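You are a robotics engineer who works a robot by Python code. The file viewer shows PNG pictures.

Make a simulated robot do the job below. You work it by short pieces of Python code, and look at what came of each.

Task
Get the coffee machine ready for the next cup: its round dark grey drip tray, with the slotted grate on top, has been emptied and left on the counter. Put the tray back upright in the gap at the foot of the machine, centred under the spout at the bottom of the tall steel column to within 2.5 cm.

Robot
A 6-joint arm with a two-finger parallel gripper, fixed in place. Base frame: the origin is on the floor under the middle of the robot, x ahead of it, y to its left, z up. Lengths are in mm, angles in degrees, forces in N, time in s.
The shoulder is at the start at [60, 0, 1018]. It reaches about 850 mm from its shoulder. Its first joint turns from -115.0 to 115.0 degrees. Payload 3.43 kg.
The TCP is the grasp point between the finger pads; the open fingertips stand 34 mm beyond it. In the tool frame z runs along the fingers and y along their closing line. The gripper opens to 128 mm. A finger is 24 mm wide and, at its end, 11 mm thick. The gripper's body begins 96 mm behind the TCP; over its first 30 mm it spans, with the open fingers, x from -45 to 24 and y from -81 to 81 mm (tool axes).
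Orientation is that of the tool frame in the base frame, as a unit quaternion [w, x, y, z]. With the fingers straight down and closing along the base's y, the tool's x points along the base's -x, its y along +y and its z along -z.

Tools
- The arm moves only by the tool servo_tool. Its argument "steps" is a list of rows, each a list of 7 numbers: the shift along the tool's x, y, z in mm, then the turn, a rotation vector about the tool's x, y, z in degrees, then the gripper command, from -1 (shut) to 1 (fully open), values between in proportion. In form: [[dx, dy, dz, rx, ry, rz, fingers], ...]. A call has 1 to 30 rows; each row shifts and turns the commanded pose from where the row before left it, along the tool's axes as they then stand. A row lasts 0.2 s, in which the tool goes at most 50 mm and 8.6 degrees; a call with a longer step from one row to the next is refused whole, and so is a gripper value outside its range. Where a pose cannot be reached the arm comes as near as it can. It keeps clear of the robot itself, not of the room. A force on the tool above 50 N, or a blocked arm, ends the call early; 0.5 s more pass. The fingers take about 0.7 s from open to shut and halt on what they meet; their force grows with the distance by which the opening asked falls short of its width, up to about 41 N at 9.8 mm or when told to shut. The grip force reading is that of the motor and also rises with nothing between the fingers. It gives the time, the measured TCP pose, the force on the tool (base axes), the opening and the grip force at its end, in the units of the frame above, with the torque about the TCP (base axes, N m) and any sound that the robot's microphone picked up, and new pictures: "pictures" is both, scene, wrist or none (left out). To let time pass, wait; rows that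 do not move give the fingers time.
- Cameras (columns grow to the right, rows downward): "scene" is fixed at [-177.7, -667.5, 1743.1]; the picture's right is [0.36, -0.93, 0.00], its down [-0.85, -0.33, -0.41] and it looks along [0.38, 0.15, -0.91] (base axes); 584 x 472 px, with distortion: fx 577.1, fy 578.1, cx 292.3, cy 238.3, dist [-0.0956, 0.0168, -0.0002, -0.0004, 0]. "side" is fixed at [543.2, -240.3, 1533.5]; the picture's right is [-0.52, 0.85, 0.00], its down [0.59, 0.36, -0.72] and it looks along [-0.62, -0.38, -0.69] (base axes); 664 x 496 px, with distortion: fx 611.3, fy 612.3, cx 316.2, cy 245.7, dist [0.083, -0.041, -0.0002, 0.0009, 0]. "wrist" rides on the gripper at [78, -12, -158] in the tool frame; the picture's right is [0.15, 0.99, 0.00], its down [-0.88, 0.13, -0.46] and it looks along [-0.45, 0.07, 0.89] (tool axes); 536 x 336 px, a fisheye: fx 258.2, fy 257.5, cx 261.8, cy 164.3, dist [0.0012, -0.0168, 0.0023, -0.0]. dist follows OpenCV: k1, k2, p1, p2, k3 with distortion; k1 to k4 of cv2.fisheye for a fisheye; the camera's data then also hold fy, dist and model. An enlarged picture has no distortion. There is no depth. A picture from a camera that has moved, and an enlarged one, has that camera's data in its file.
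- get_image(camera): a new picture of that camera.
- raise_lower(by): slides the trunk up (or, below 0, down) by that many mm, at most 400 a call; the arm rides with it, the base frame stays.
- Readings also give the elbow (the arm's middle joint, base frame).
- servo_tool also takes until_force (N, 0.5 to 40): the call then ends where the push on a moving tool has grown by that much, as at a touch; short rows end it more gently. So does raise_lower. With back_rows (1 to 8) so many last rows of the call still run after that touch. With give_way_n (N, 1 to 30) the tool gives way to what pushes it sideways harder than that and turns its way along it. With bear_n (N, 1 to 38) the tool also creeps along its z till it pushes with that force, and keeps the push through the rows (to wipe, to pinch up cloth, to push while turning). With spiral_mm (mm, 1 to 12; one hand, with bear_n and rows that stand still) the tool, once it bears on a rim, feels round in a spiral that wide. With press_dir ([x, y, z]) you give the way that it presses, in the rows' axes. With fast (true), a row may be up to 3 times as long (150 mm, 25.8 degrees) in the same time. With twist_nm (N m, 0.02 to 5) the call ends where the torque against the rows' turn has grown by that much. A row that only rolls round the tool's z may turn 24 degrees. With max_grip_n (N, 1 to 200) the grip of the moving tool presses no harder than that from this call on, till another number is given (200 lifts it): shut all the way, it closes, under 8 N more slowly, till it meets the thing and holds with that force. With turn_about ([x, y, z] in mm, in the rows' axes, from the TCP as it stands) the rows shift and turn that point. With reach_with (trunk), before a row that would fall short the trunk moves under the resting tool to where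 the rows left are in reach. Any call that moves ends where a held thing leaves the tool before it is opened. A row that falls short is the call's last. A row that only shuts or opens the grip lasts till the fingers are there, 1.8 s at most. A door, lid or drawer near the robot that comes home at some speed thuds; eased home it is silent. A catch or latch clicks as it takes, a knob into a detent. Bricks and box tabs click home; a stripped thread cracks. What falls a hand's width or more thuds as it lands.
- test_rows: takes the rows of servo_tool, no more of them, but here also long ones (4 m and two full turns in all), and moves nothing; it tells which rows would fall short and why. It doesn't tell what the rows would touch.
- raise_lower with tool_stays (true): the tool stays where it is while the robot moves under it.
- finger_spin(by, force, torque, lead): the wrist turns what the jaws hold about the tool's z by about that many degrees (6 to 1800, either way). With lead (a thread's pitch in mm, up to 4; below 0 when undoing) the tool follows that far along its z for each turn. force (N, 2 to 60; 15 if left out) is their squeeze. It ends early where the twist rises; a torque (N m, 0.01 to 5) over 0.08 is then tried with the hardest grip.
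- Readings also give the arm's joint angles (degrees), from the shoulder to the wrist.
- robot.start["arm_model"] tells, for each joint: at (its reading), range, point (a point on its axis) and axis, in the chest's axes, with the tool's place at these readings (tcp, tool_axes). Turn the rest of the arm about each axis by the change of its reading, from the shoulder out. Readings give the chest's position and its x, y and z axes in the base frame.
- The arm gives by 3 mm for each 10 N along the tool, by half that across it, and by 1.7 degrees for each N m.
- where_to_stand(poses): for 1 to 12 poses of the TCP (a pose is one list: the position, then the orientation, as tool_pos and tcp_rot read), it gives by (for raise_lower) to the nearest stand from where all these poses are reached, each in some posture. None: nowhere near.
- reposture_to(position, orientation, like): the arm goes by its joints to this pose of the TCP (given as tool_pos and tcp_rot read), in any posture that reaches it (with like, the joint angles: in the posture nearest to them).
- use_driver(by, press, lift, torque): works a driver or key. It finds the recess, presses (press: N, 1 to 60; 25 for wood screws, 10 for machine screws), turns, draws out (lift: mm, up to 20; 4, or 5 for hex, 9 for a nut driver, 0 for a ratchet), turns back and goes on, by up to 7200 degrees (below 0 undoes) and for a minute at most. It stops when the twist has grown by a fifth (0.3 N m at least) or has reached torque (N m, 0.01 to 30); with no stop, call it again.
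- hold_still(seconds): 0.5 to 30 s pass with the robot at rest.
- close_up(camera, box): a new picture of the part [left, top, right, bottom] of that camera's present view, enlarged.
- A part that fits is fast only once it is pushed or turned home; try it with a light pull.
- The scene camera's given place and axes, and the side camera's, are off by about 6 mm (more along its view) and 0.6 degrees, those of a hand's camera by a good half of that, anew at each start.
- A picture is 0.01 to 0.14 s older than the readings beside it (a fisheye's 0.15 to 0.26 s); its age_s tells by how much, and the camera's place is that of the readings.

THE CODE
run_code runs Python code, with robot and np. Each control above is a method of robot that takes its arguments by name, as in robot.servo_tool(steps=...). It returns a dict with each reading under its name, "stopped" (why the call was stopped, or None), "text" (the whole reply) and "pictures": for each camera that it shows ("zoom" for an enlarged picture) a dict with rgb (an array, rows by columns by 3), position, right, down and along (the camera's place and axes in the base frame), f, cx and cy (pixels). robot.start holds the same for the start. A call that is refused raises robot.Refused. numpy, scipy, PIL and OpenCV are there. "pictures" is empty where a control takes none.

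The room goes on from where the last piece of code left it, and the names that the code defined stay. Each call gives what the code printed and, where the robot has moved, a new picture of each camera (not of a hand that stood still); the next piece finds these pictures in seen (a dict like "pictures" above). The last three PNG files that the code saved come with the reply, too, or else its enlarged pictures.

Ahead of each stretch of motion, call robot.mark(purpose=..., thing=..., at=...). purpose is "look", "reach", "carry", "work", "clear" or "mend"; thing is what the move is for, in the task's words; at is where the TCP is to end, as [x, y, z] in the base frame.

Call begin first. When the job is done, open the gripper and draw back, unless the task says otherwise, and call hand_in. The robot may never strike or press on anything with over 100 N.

Request:
begin()

```text
The code runs in /workdir/runs/start0.
time: 0.0
tool_pos: [-74.3, -434.9, 1150.4]
tcp_rot: [0.0, 0.0, 1.0, 0.0]
force: [-1.0, 0.7, -0.8]
torque: [-0.02, 0.02, 0.01]
width: 128.2
grip_force: 0.0
joint angles: [107.1, 33.7, 0.0, 32.2, 0.0, 114.1, -107.1]
elbow: [5.2, -186.4, 1244.0]
trunk travel left (down, up): [-698.0, 292.0]
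chest position: [0.6, -0.7, 1017.5]
chest axes: [[1.0, 0.0, 0.0], [0.0, 1.0, 0.0], [0.0, 0.0, 1.0]]
at 0 s; pictures: scene, wrist, side
```

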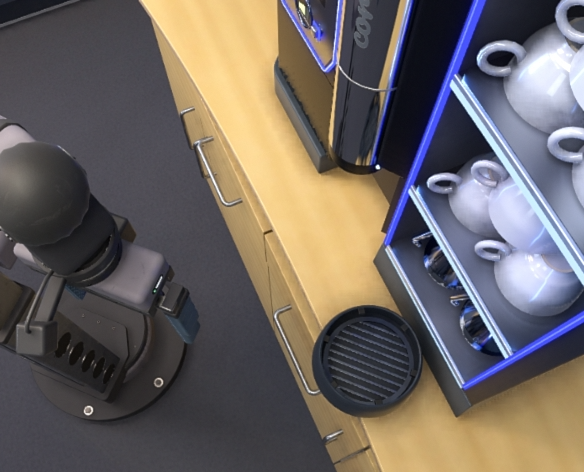

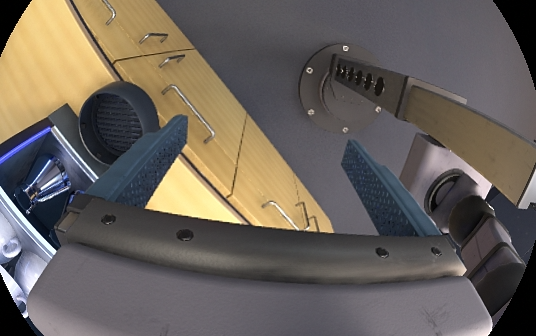

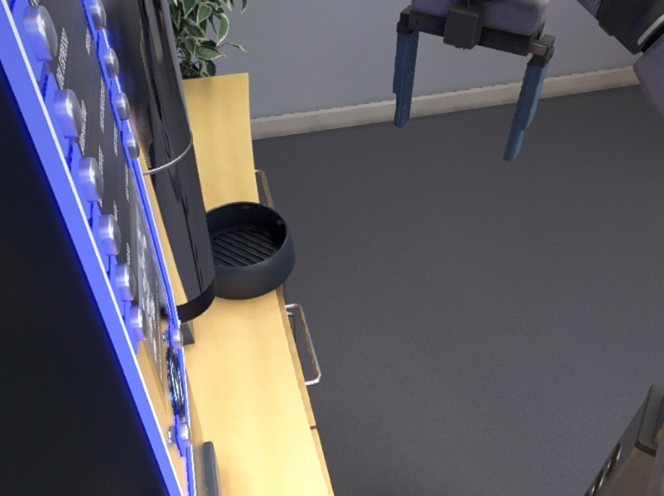

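```python
from PIL import Image
import cv2, json
print(robot.start.keys())
print(robot.start['arm_model'])
for k,v in robot.start['pictures'].items():
    print(k,{a:b for a,b in v.items() if a!='rgb'})
    Image.fromarray(v['rgb']).resize((v['rgb'].shape[1]*2,v['rgb'].shape[0]*2),Image.LANCZOS).save(f'{k}0.png')
```

```text
dict_keys(['stopped', 'text', 'time', 'tool_pos', 'tcp_rot', 'force', 'torque', 'width', 'grip_force', 'joint angles', 'elbow', 'trunk travel left (down, up)', 'chest position', 'chest axes', 'pictures', 'arm_model'])
{'at': [107.13, 33.74, 0.0, 32.2, 0.0, 114.06, -107.13], 'range': [[-112.0, 112.0], [-18.0, 155.0], [0.0, 0.0], [2.0, 147.0], [-164.0, 164.0], [-115.0, 115.0], [-172.0, 172.0]], 'point': [[60.0, 0.0, -100.0], [60.0, 0.0, 0.0], [45.4, -47.3, 74.1], [2.8, -185.5, 227.5], [-19.0, -256.5, 299.0], [-74.4, -436.3, 383.0], [-74.5, -436.3, 313.0]], 'axis': [[0.0, 0.0, -1.0], [0.9556, -0.2945, 0.0], [0.0, 0.0, 0.0], [0.9556, -0.2945, 0.0], [-0.2689, -0.8727, 0.4076], [0.9556, -0.2945, 0.0], [0.0, 0.0, -1.0]], 'slides': [False, False, False, False, False, False, False], 'tcp': [-74.5, -436.2, 132.0], 'tool_axes': [[-1.0, 0.0, 0.0], [0.0, 1.0, 0.0], [0.0, 0.0, -1.0]]}
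scene {'position': array([-177.7, -667.5, 1743.1]), 'right': array([ 0.3576, -0.9339,  0.    ]), 'down': array([-0.8534, -0.3268, -0.4062]), 'along': array([ 0.3793,  0.1453, -0.9138]), 'f': 577.1, 'cx': 292.3, 'cy': 238.3, 'fy': 578.1, 'dist': array([-0.0956,  0.0168, -0.0002, -0.0004,  0.    ]), 'model': 'radial', 'age_s': 0.084}
wrist {'position': array([-152.8, -446.3, 1308.8]), 'right': array([-1.451e-01,  9.894e-01, -5.000e-04]), 'down': array([0.8811, 0.1295, 0.4547]), 'along': array([ 0.45  ,  0.0656, -0.8906]), 'f': 258.2, 'cx': 261.8, 'cy': 164.3, 'fy': 257.5, 'dist': array([ 0.0012, -0.0168,  0.0023, -0.    ]), 'model': 'fisheye', 'age_s': 0.226}
side {'position': array([ 543.2, -240.3, 1533.5]), 'right': array([-0.5199,  0.8542,  0.    ]), 'down': array([ 0.5894,  0.3587, -0.7238]), 'along': array([-0.6183, -0.3763, -0.69  ]), 'f': 611.3, 'cx': 316.2, 'cy': 245.7, 'fy': 612.3, 'dist': array([ 0.083 , -0.041 , -0.0002,  0.0009,  0.    ]), 'model': 'radial', 'age_s': 0.07}
at 0 s; pictures: scene0.png, wrist0.png, side0.png
```

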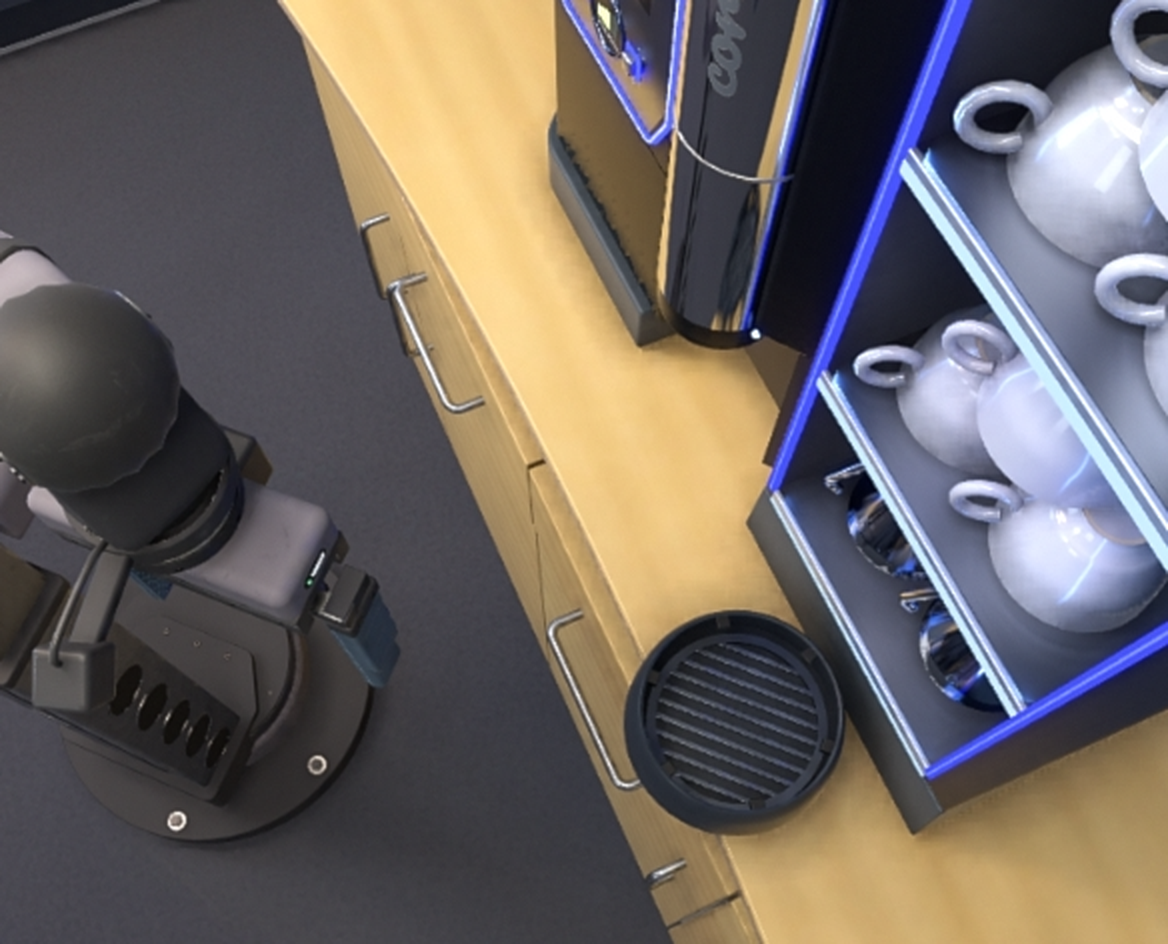

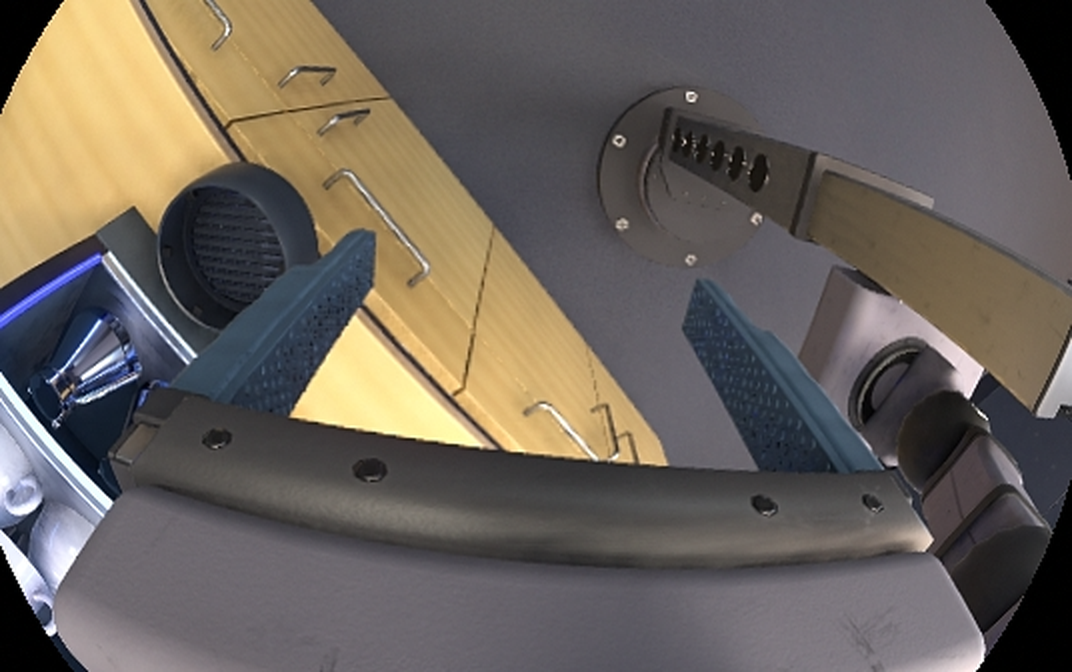

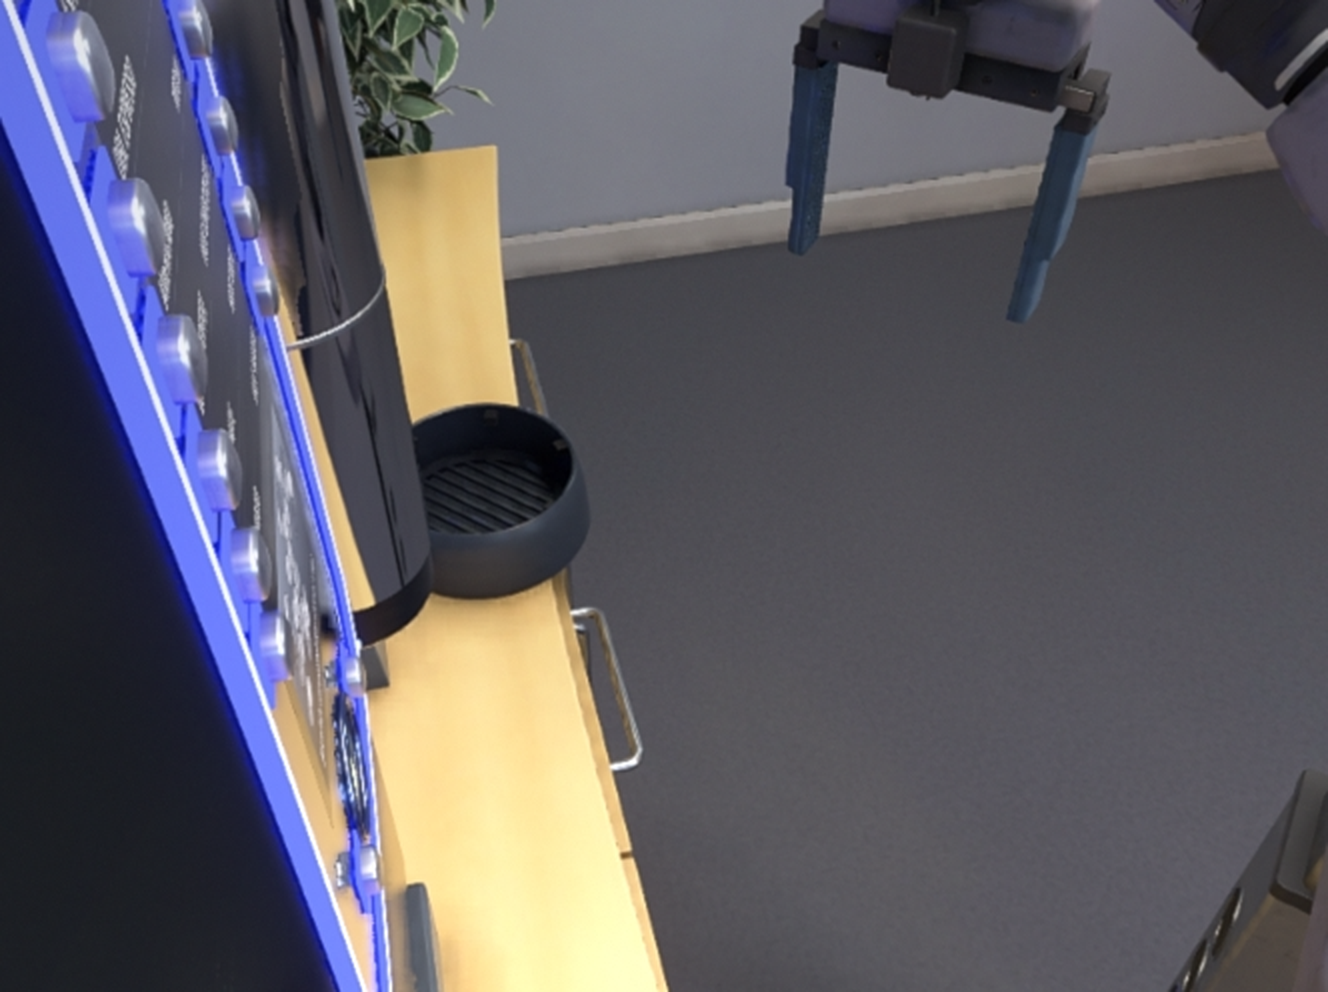

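```python
Z={}
def cu(name,cam,box):
    r=robot.close_up(camera=cam,box=box)
    p=r['pictures']['zoom']; Z[name]=p
    Image.fromarray(p['rgb']).save(name+'.png')
    print(name,p['rgb'].shape,{a:b for a,b in p.items() if a!='rgb'})
cu('sc_tray','scene',[295,290,445,430])
cu('si_tray','side',[180,185,320,315])
cu('sc_gap','scene',[280,110,440,290])
```

```text
sc_tray (475, 584, 3) {'position': array([-177.7, -667.5, 1743.1]), 'right': array([ 0.3576, -0.9339,  0.    ]), 'down': array([-0.8534, -0.3268, -0.4062]), 'along': array([ 0.3793,  0.1453, -0.9138]), 'f': 1914.8, 'cx': 29.5, 'cy': -171.5, 'age_s': 0.084}
si_tray (498, 664, 3) {'position': array([ 543.2, -240.3, 1533.5]), 'right': array([-0.5199,  0.8542,  0.    ]), 'down': array([ 0.5894,  0.3587, -0.7238]), 'along': array([-0.6183, -0.3763, -0.69  ]), 'f': 2348.6, 'cx': 585.4, 'cy': 232.5, 'age_s': 0.07}
sc_gap (475, 584, 3) {'position': array([-177.7, -667.5, 1743.1]), 'right': array([ 0.3576, -0.9339,  0.    ]), 'down': array([-0.8534, -0.3268, -0.4062]), 'along': array([ 0.3793,  0.1453, -0.9138]), 'f': 1509.6, 'cx': 112.7, 'cy': 338.7, 'age_s': 0.084}
at 0 s; pictures: sc_tray.png, si_tray.png, sc_gap.png
```

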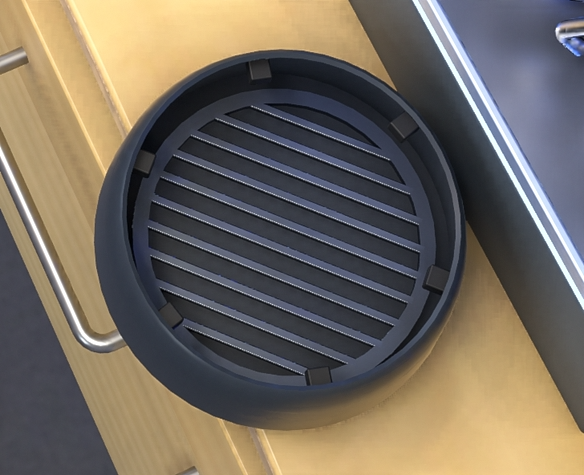

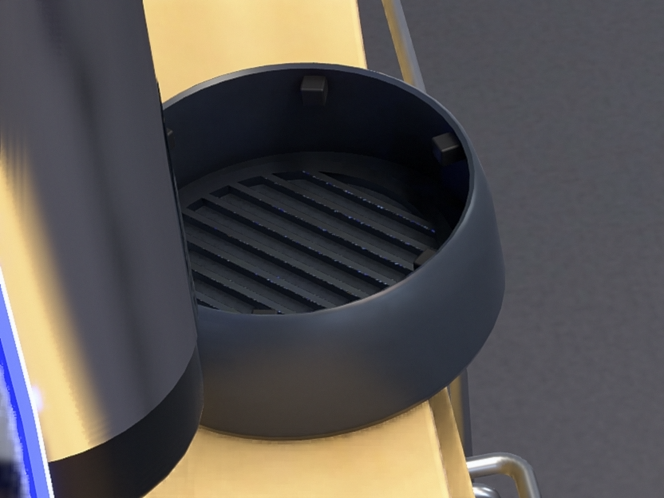

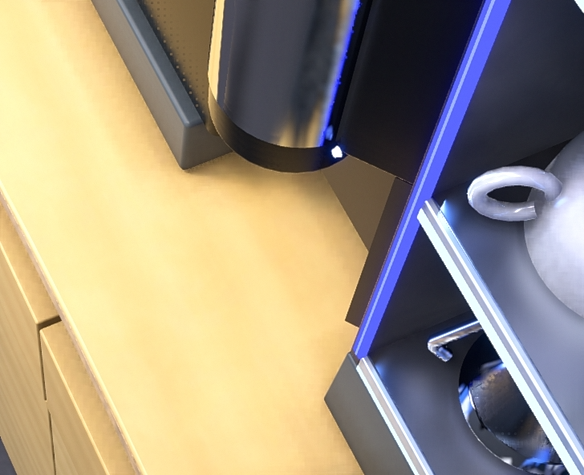

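```python
from scipy.optimize import least_squares
from scipy.spatial.transform import Rotation as Rot
def Rm(c): return np.array([c['right'],c['down'],c['along']],float)
def KK(c): return np.array([[c['f'],0,c['cx']],[0,c.get('fy',c['f']),c['cy']],[0,0,1.]])
def ray(c,uv):
    uv=np.array(uv,float).reshape(-1,1,2)
    m=c.get('model')
    if m=='fisheye':
        p=(uv.reshape(-1,2)-[c['cx'],c['cy']])/[c['f'],c['fy']]
        td=np.linalg.norm(p,axis=1); t=td.copy(); k=c['dist']
        for _ in range(30):
            t=td/(1+k[0]*t**2+k[1]*t**4+k[2]*t**6+k[3]*t**8)
        d=np.c_[p/td[:,None]*np.sin(t)[:,None],np.cos(t)]
    else:
        n=cv2.undistortPoints(uv,KK(c),np.array(c['dist'],float) if m else None).reshape(-1,2)
        d=np.c_[n,np.ones(len(n))]
    d=d@Rm(c); return d/np.linalg.norm(d,axis=1)[:,None]
def proj(c,P):
    P=np.array(P,float).reshape(-1,3); q=(P-c['position'])@Rm(c).T
    m=c.get('model')
    if m=='fisheye':
        r=np.linalg.norm(q[:,:2],axis=1); t=np.arctan2(r,q[:,2]); k=c['dist']
        td=t*(1+k[0]*t**2+k[1]*t**4+k[2]*t**6+k[3]*t**8)
        return q[:,:2]/r[:,None]*td[:,None]*[c['f'],c['fy']]+[c['cx'],c['cy']]
    return cv2.projectPoints(q,np.zeros(3),np.zeros(3),KK(c),np.array(c['dist'],float) if m else None)[0].reshape(-1,2)
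def onz(c,uv,z):
    d=ray(c,uv); t=(z-c['position'][2])/d[:,2]; return c['position']+d*t[:,None]
def tri(obs):
    A=np.zeros((3,3));b=np.zeros(3);ds=[]
    for c,uv in obs:
        d=ray(c,uv)[0]; M=np.eye(3)-np.outer(d,d);A+=M;b+=M@c['position'];ds.append((M,c['position']))
    P=np.linalg.solve(A,b); return P.round(1),[round(float(np.linalg.norm(M@(P-p))),1) for M,p in ds]
S0=robot.start['pictures']
np.set_printoptions(suppress=True,precision=1,linewidth=150)
rim_sc=[(270,50),(330,56),(390,85),(440,139),(464,200),(461,260),(436,322),(390,370),(330,392),(270,391),(210,367),(160,320),(129,260),(124,200),(139,143),(175,93),(220,62)]
rim_si=[(165,103),(210,79),(260,66),(310,63),(360,68),(410,85),(450,115),(472,155),(473,200),(452,243),(410,279),(350,304),(290,315),(240,315),(200,309)]
def res(p):
    out=[]
    for c,u in ((Z['sc_tray'],rim_sc),(Z['si_tray'],rim_si)):
        P=onz(c,u,p[2]); out+=list(np.linalg.norm(P[:,:2]-p[:2],axis=1)-p[3])
    return out
f=least_squares(res,[0,-700,950,70]);print(f.x,np.round(f.fun,1))
print('lugs')
for z in (f.x[2]-5,):
    print(onz(Z['sc_tray'],[(260,69),(403,125),(437,277),(318,376),(168,315),(144,162)],z))
    print(onz(Z['si_tray'],[(314,84),(446,143),(425,258),(264,312)],z))
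cu('wr_tray','wrist',[65,70,175,180])
cu('si_col','side',[130,270,240,370])
cu('sc_col','scene',[305,120,405,205])
```

```text
[  31.8 -702.7  913.7   76. ] [  0.3   2.5   4.4   5.7   6.2   4.1   2.6   1.7  -0.8  -3.1  -5.7  -8.1  -8.6  -8.9  -7.7  -5.2  -1.9 -11.7  -7.   -3.2   0.1   3.9   7.3   9.3
  10.   10.    9.    6.2   1.8  -2.   -4.8  -6.6]
lugs
[[  94.8 -674.6  908.7]
 [  93.  -742.2  908.7]
 [  33.6 -775.   908.7]
 [ -24.5 -739.5  908.7]
 [ -23.2 -671.8  908.7]
 [  35.9 -639.9  908.7]]
[[ -34.3 -722.9  908.7]
 [ -32.  -655.9  908.7]
 [  27.2 -625.9  908.7]
 [  82.2 -660.9  908.7]]
wr_tray (536, 536, 3) {'position': array([-152.8, -446.3, 1308.8]), 'right': array([-0.1,  1. , -0. ]), 'down': array([0.9, 0.1, 0.5]), 'along': array([ 0.5,  0.1, -0.9]), 'f': 788.7, 'cx': 811.7, 'cy': 432.3, 'age_s': 0.226}
si_col (498, 664, 3) {'position': array([ 543.2, -240.3, 1533.5]), 'right': array([-0.5,  0.9,  0. ]), 'down': array([ 0.6,  0.4, -0.7]), 'along': array([-0.6, -0.4, -0.7]), 'f': 3060.1, 'cx': 984.9, 'cy': -120.9, 'age_s': 0.07}
sc_col (475, 584, 3) {'position': array([-177.7, -667.5, 1743.1]), 'right': array([ 0.4, -0.9,  0. ]), 'down': array([-0.9, -0.3, -0.4]), 'along': array([ 0.4,  0.1, -0.9]), 'f': 3197.6, 'cx': -57.9, 'cy': 659.1, 'age_s': 0.084}
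at 0 s; pictures: wr_tray.png, si_col.png, sc_col.png
```

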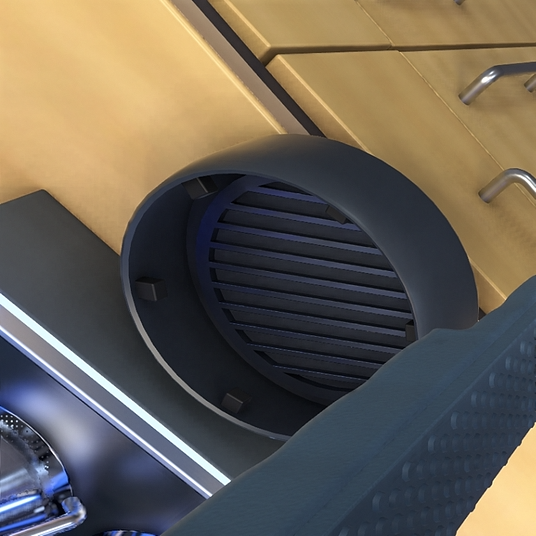

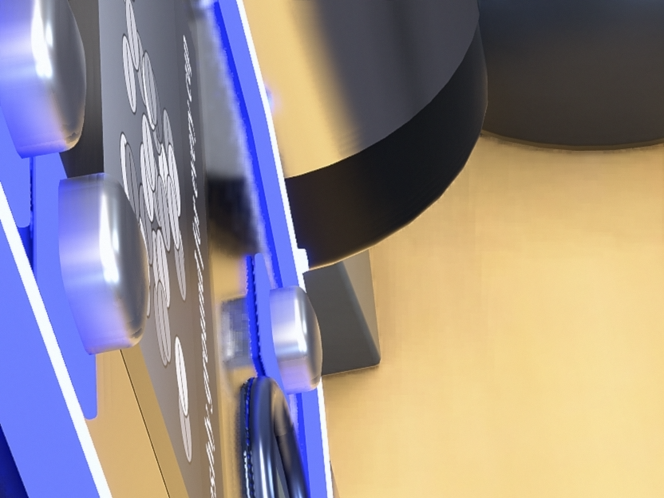

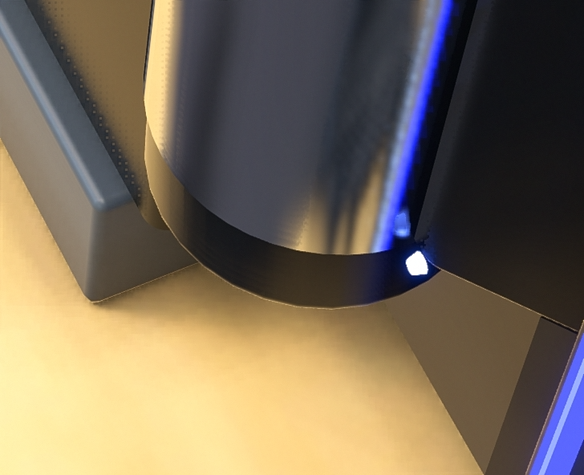

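```python
def enh(name,g=0.55,s=2):
    im=Z[name]['rgb']; im=(255*(im/255.)**g).astype(np.uint8)
    Image.fromarray(im).resize((im.shape[1]*s,im.shape[0]*s),Image.LANCZOS).save(name+'_e.png')
def cu(name,cam,box):
    r=robot.close_up(camera=cam,box=box)
    p=r['pictures']['zoom']; Z[name]=p
cu('sc_tray2','scene',[308,300,428,420]);cu('si_tray2','side',[200,197,305,303]);cu('wr_tray2','wrist',[75,78,165,168])
for n in ('sc_tray2','si_tray2','wr_tray2'): enh(n)
```

```text
at 0 s; pictures: sc_tray2_e.png, si_tray2_e.png, wr_tray2_e.png
```

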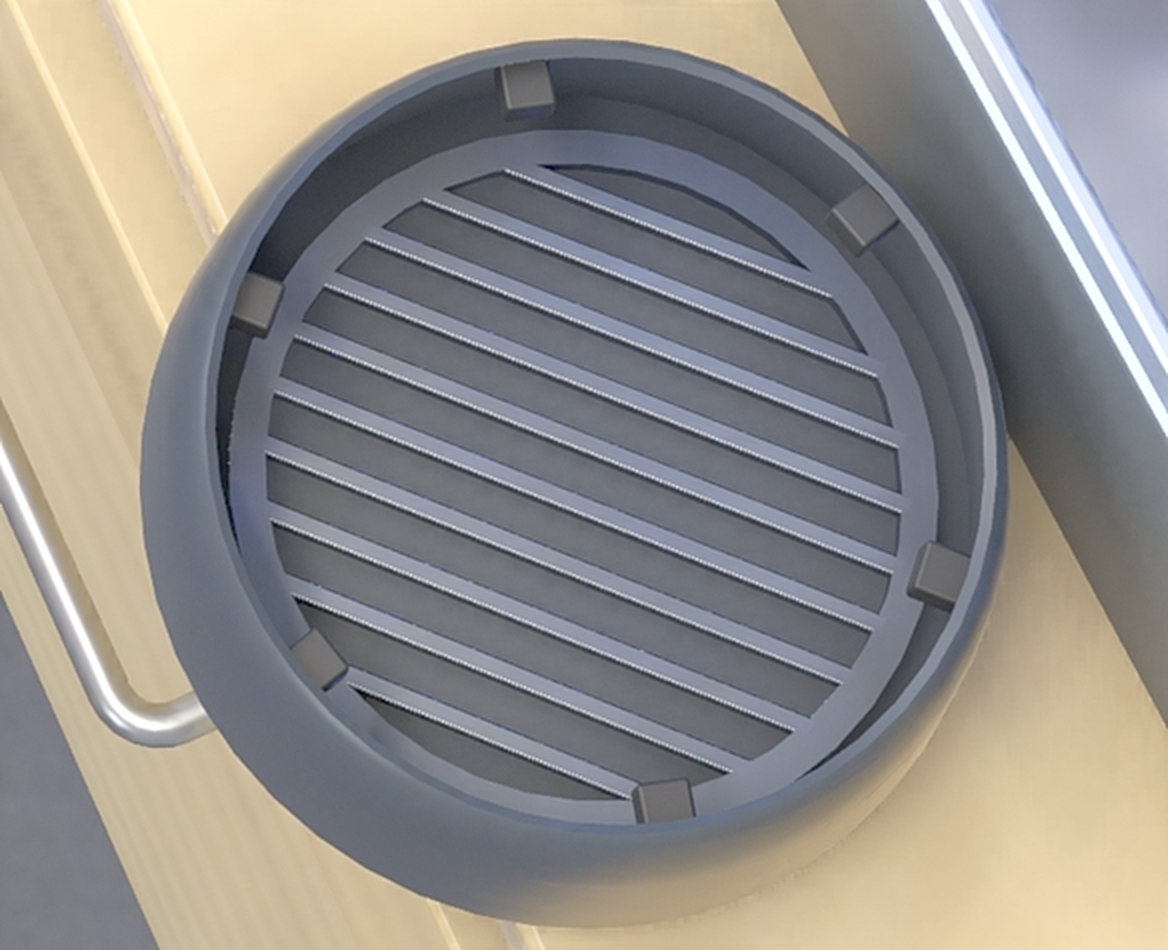

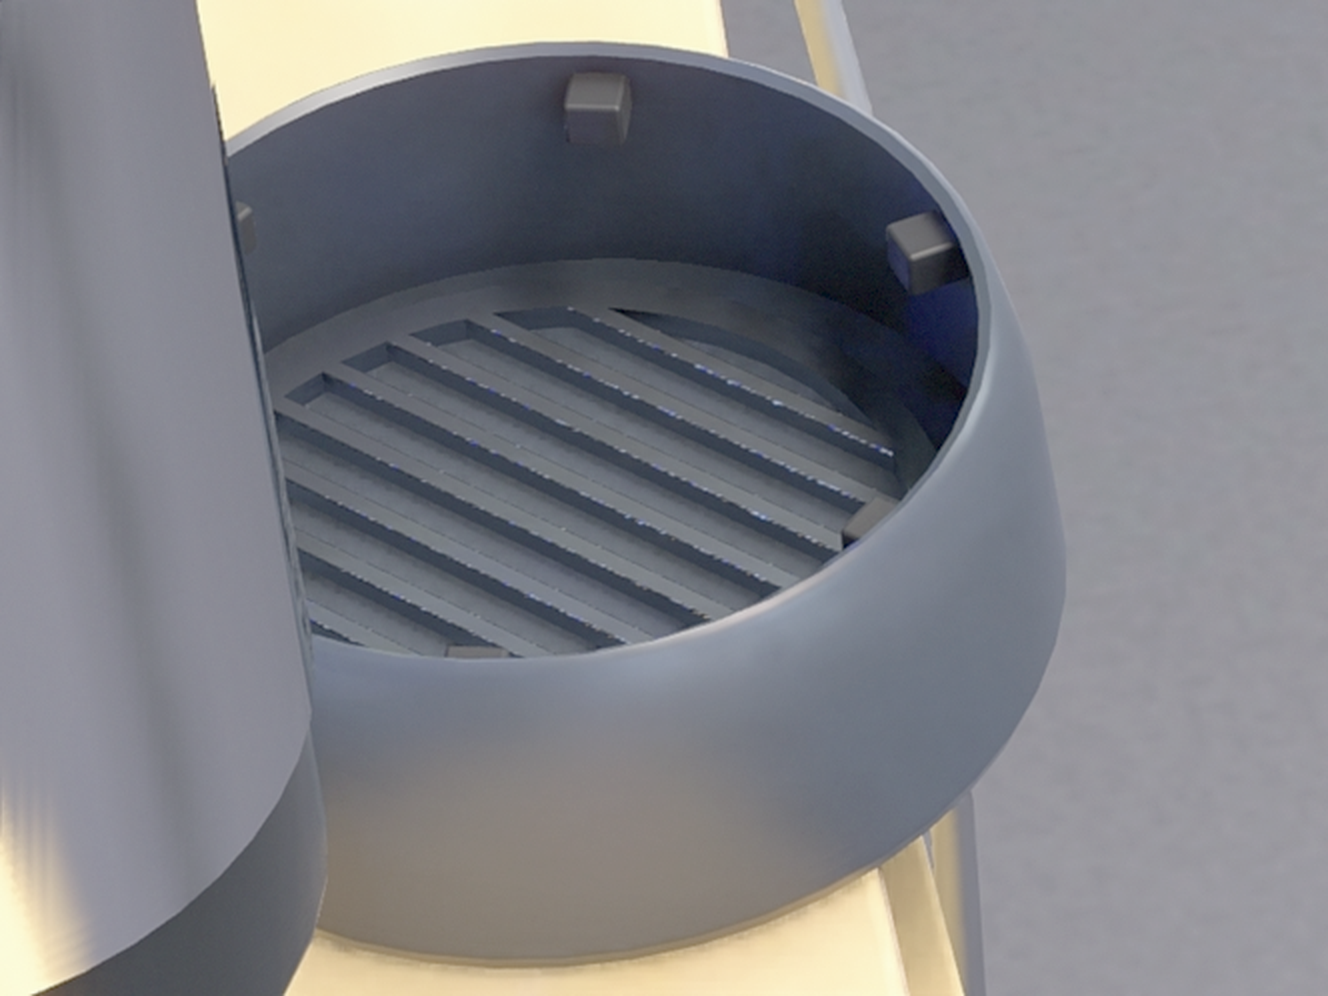

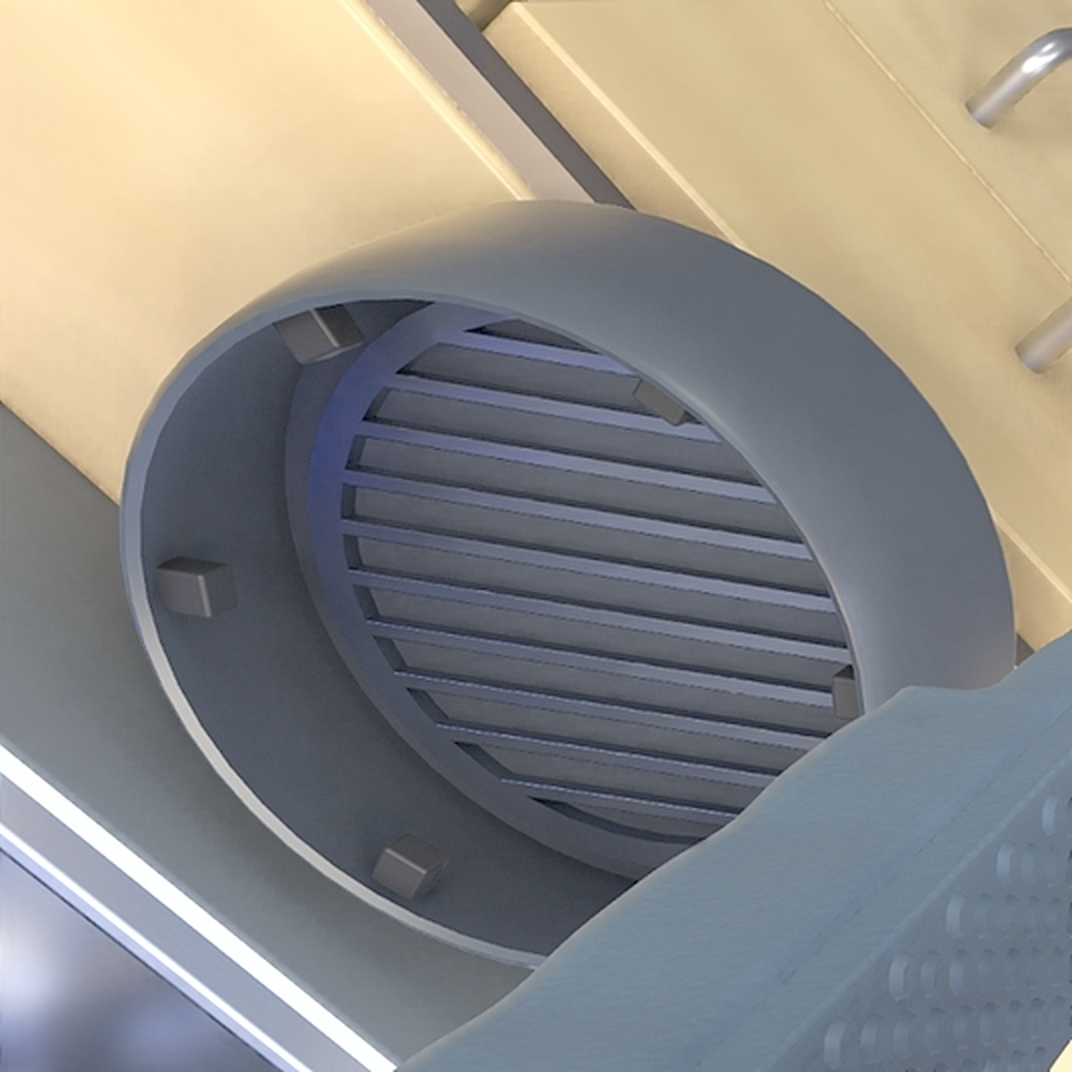

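```python
cu('si_f','side',[380,60,550,180]);cu('sc_f','scene',[135,265,225,355]);cu('wr_f','wrist',[150,90,390,200])
for n in ('si_f','sc_f','wr_f'): enh(n,0.7)
def Rq(q): return Rot.from_quat([q[1],q[2],q[3],q[0]]).as_matrix()
T0=np.array(robot.start['tool_pos']);R0=Rq(robot.start['tcp_rot'])
print(T0,robot.start['tcp_rot'])
for n in ('si_f','sc_f','wr_f'):
    for s in (-1,1):
        pts=[[x,s*y,34] for x in(-12,0,12) for y in (64.1,75)]
        print(n,s,(proj(Z[n],T0+np.array(pts)@R0.T)*2+.5).round(0).tolist())
```

```text
[ -74.3 -434.9 1150.4] [0.0, 0.0, 1.0, 0.0]
si_f -1 [[97.0, 541.0], [35.0, 521.0], [131.0, 505.0], [69.0, 486.0], [164.0, 471.0], [103.0, 452.0]]
si_f 1 [[884.0, 790.0], [956.0, 813.0], [912.0, 750.0], [983.0, 772.0], [939.0, 710.0], [1009.0, 732.0]]
sc_f -1 [[675.0, 670.0], [768.0, 706.0], [626.0, 774.0], [720.0, 810.0], [577.0, 879.0], [671.0, 916.0]]
sc_f 1 [[-387.0, 261.0], [-474.0, 228.0], [-441.0, 359.0], [-529.0, 325.0], [-496.0, 458.0], [-584.0, 424.0]]
wr_f -1 [[171.0, 553.0], [116.0, 546.0], [171.0, 498.0], [115.0, 490.0], [171.0, 439.0], [113.0, 431.0]]
wr_f 1 [[787.0, 635.0], [837.0, 642.0], [803.0, 584.0], [854.0, 591.0], [820.0, 530.0], [872.0, 537.0]]
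at 0 s; pictures: si_f_e.png, sc_f_e.png, wr_f_e.png
```

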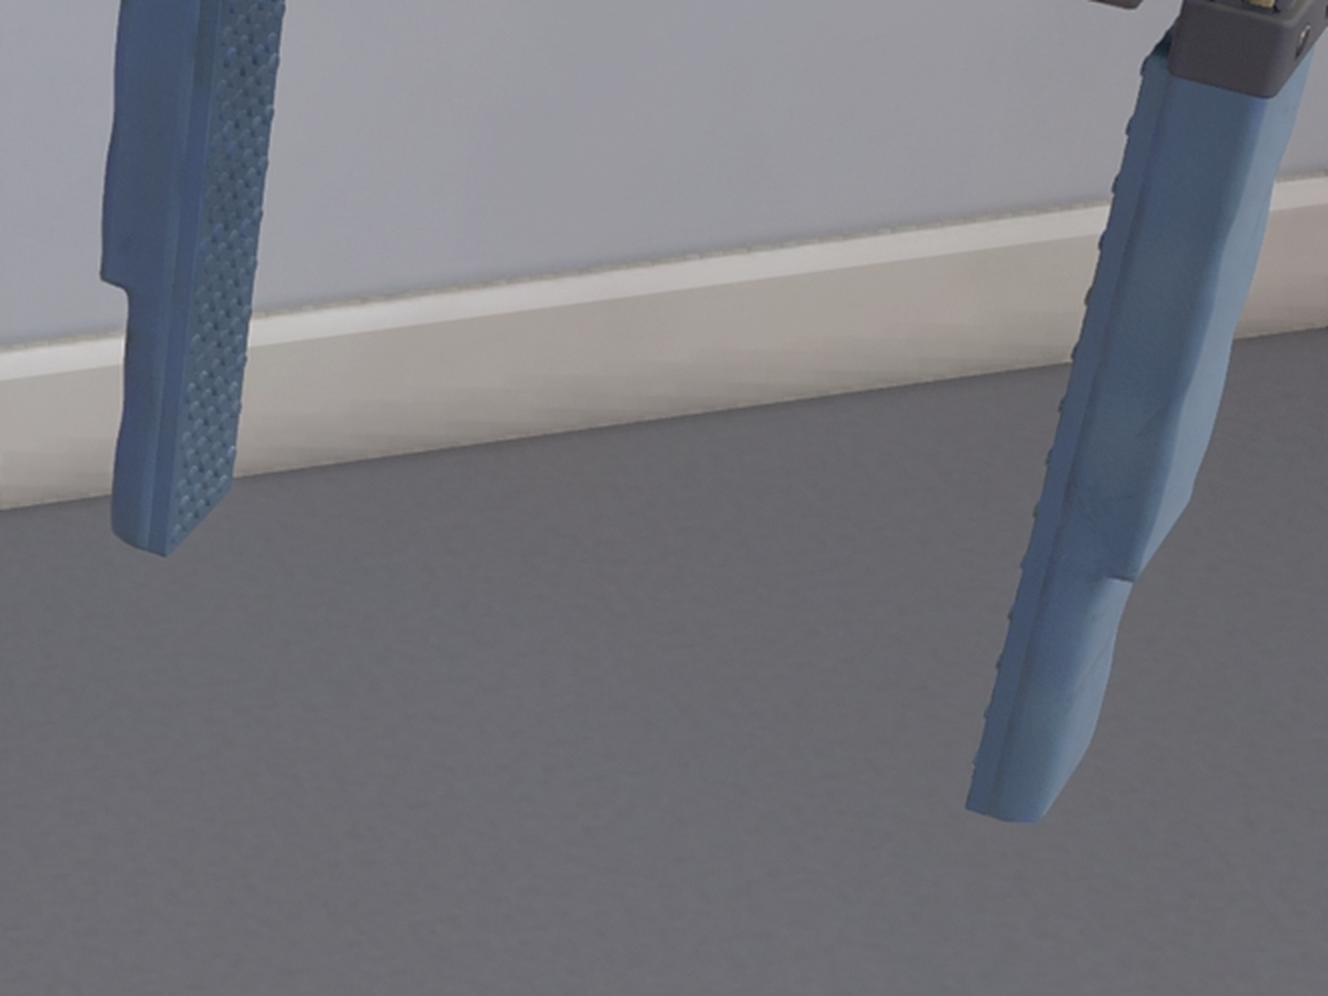

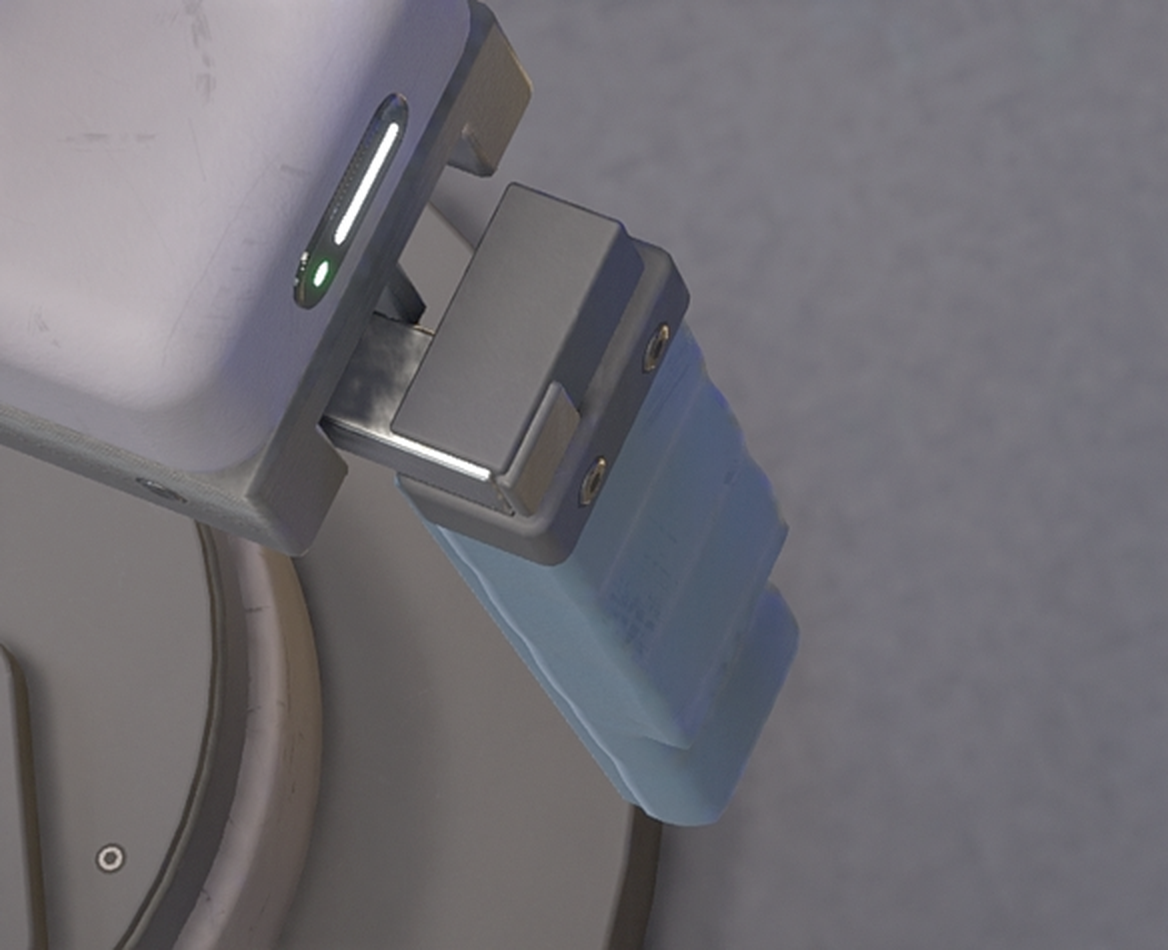

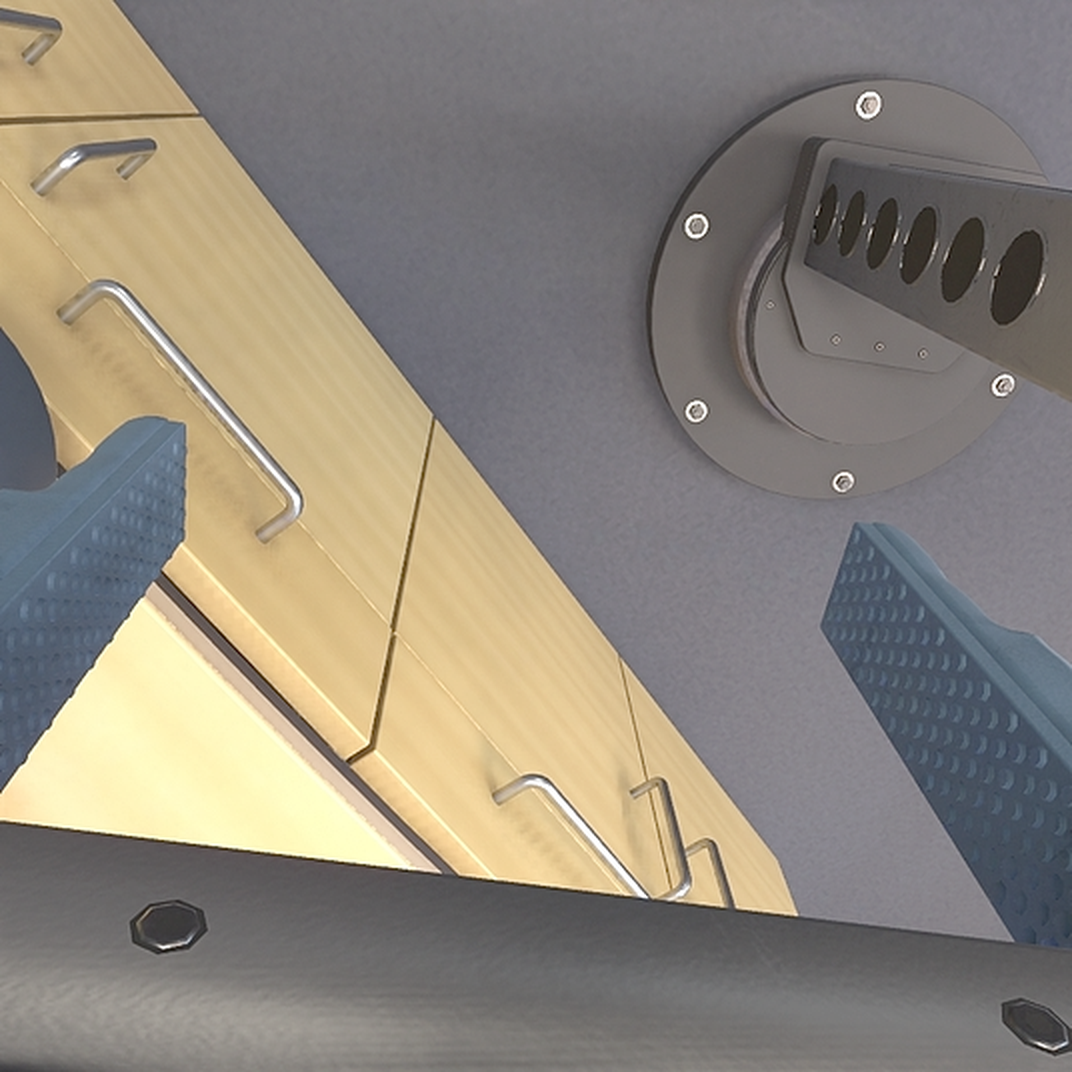

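```python
cu('si_b','side',[170,290,340,496]);cu('sc_b','scene',[60,340,200,440]);cu('sc_c','scene',[180,100,340,330])
for n in ('si_b','sc_b','sc_c'): enh(n,0.9)
```

```text
at 0 s; pictures: si_b_e.png, sc_b_e.png, sc_c_e.png
```

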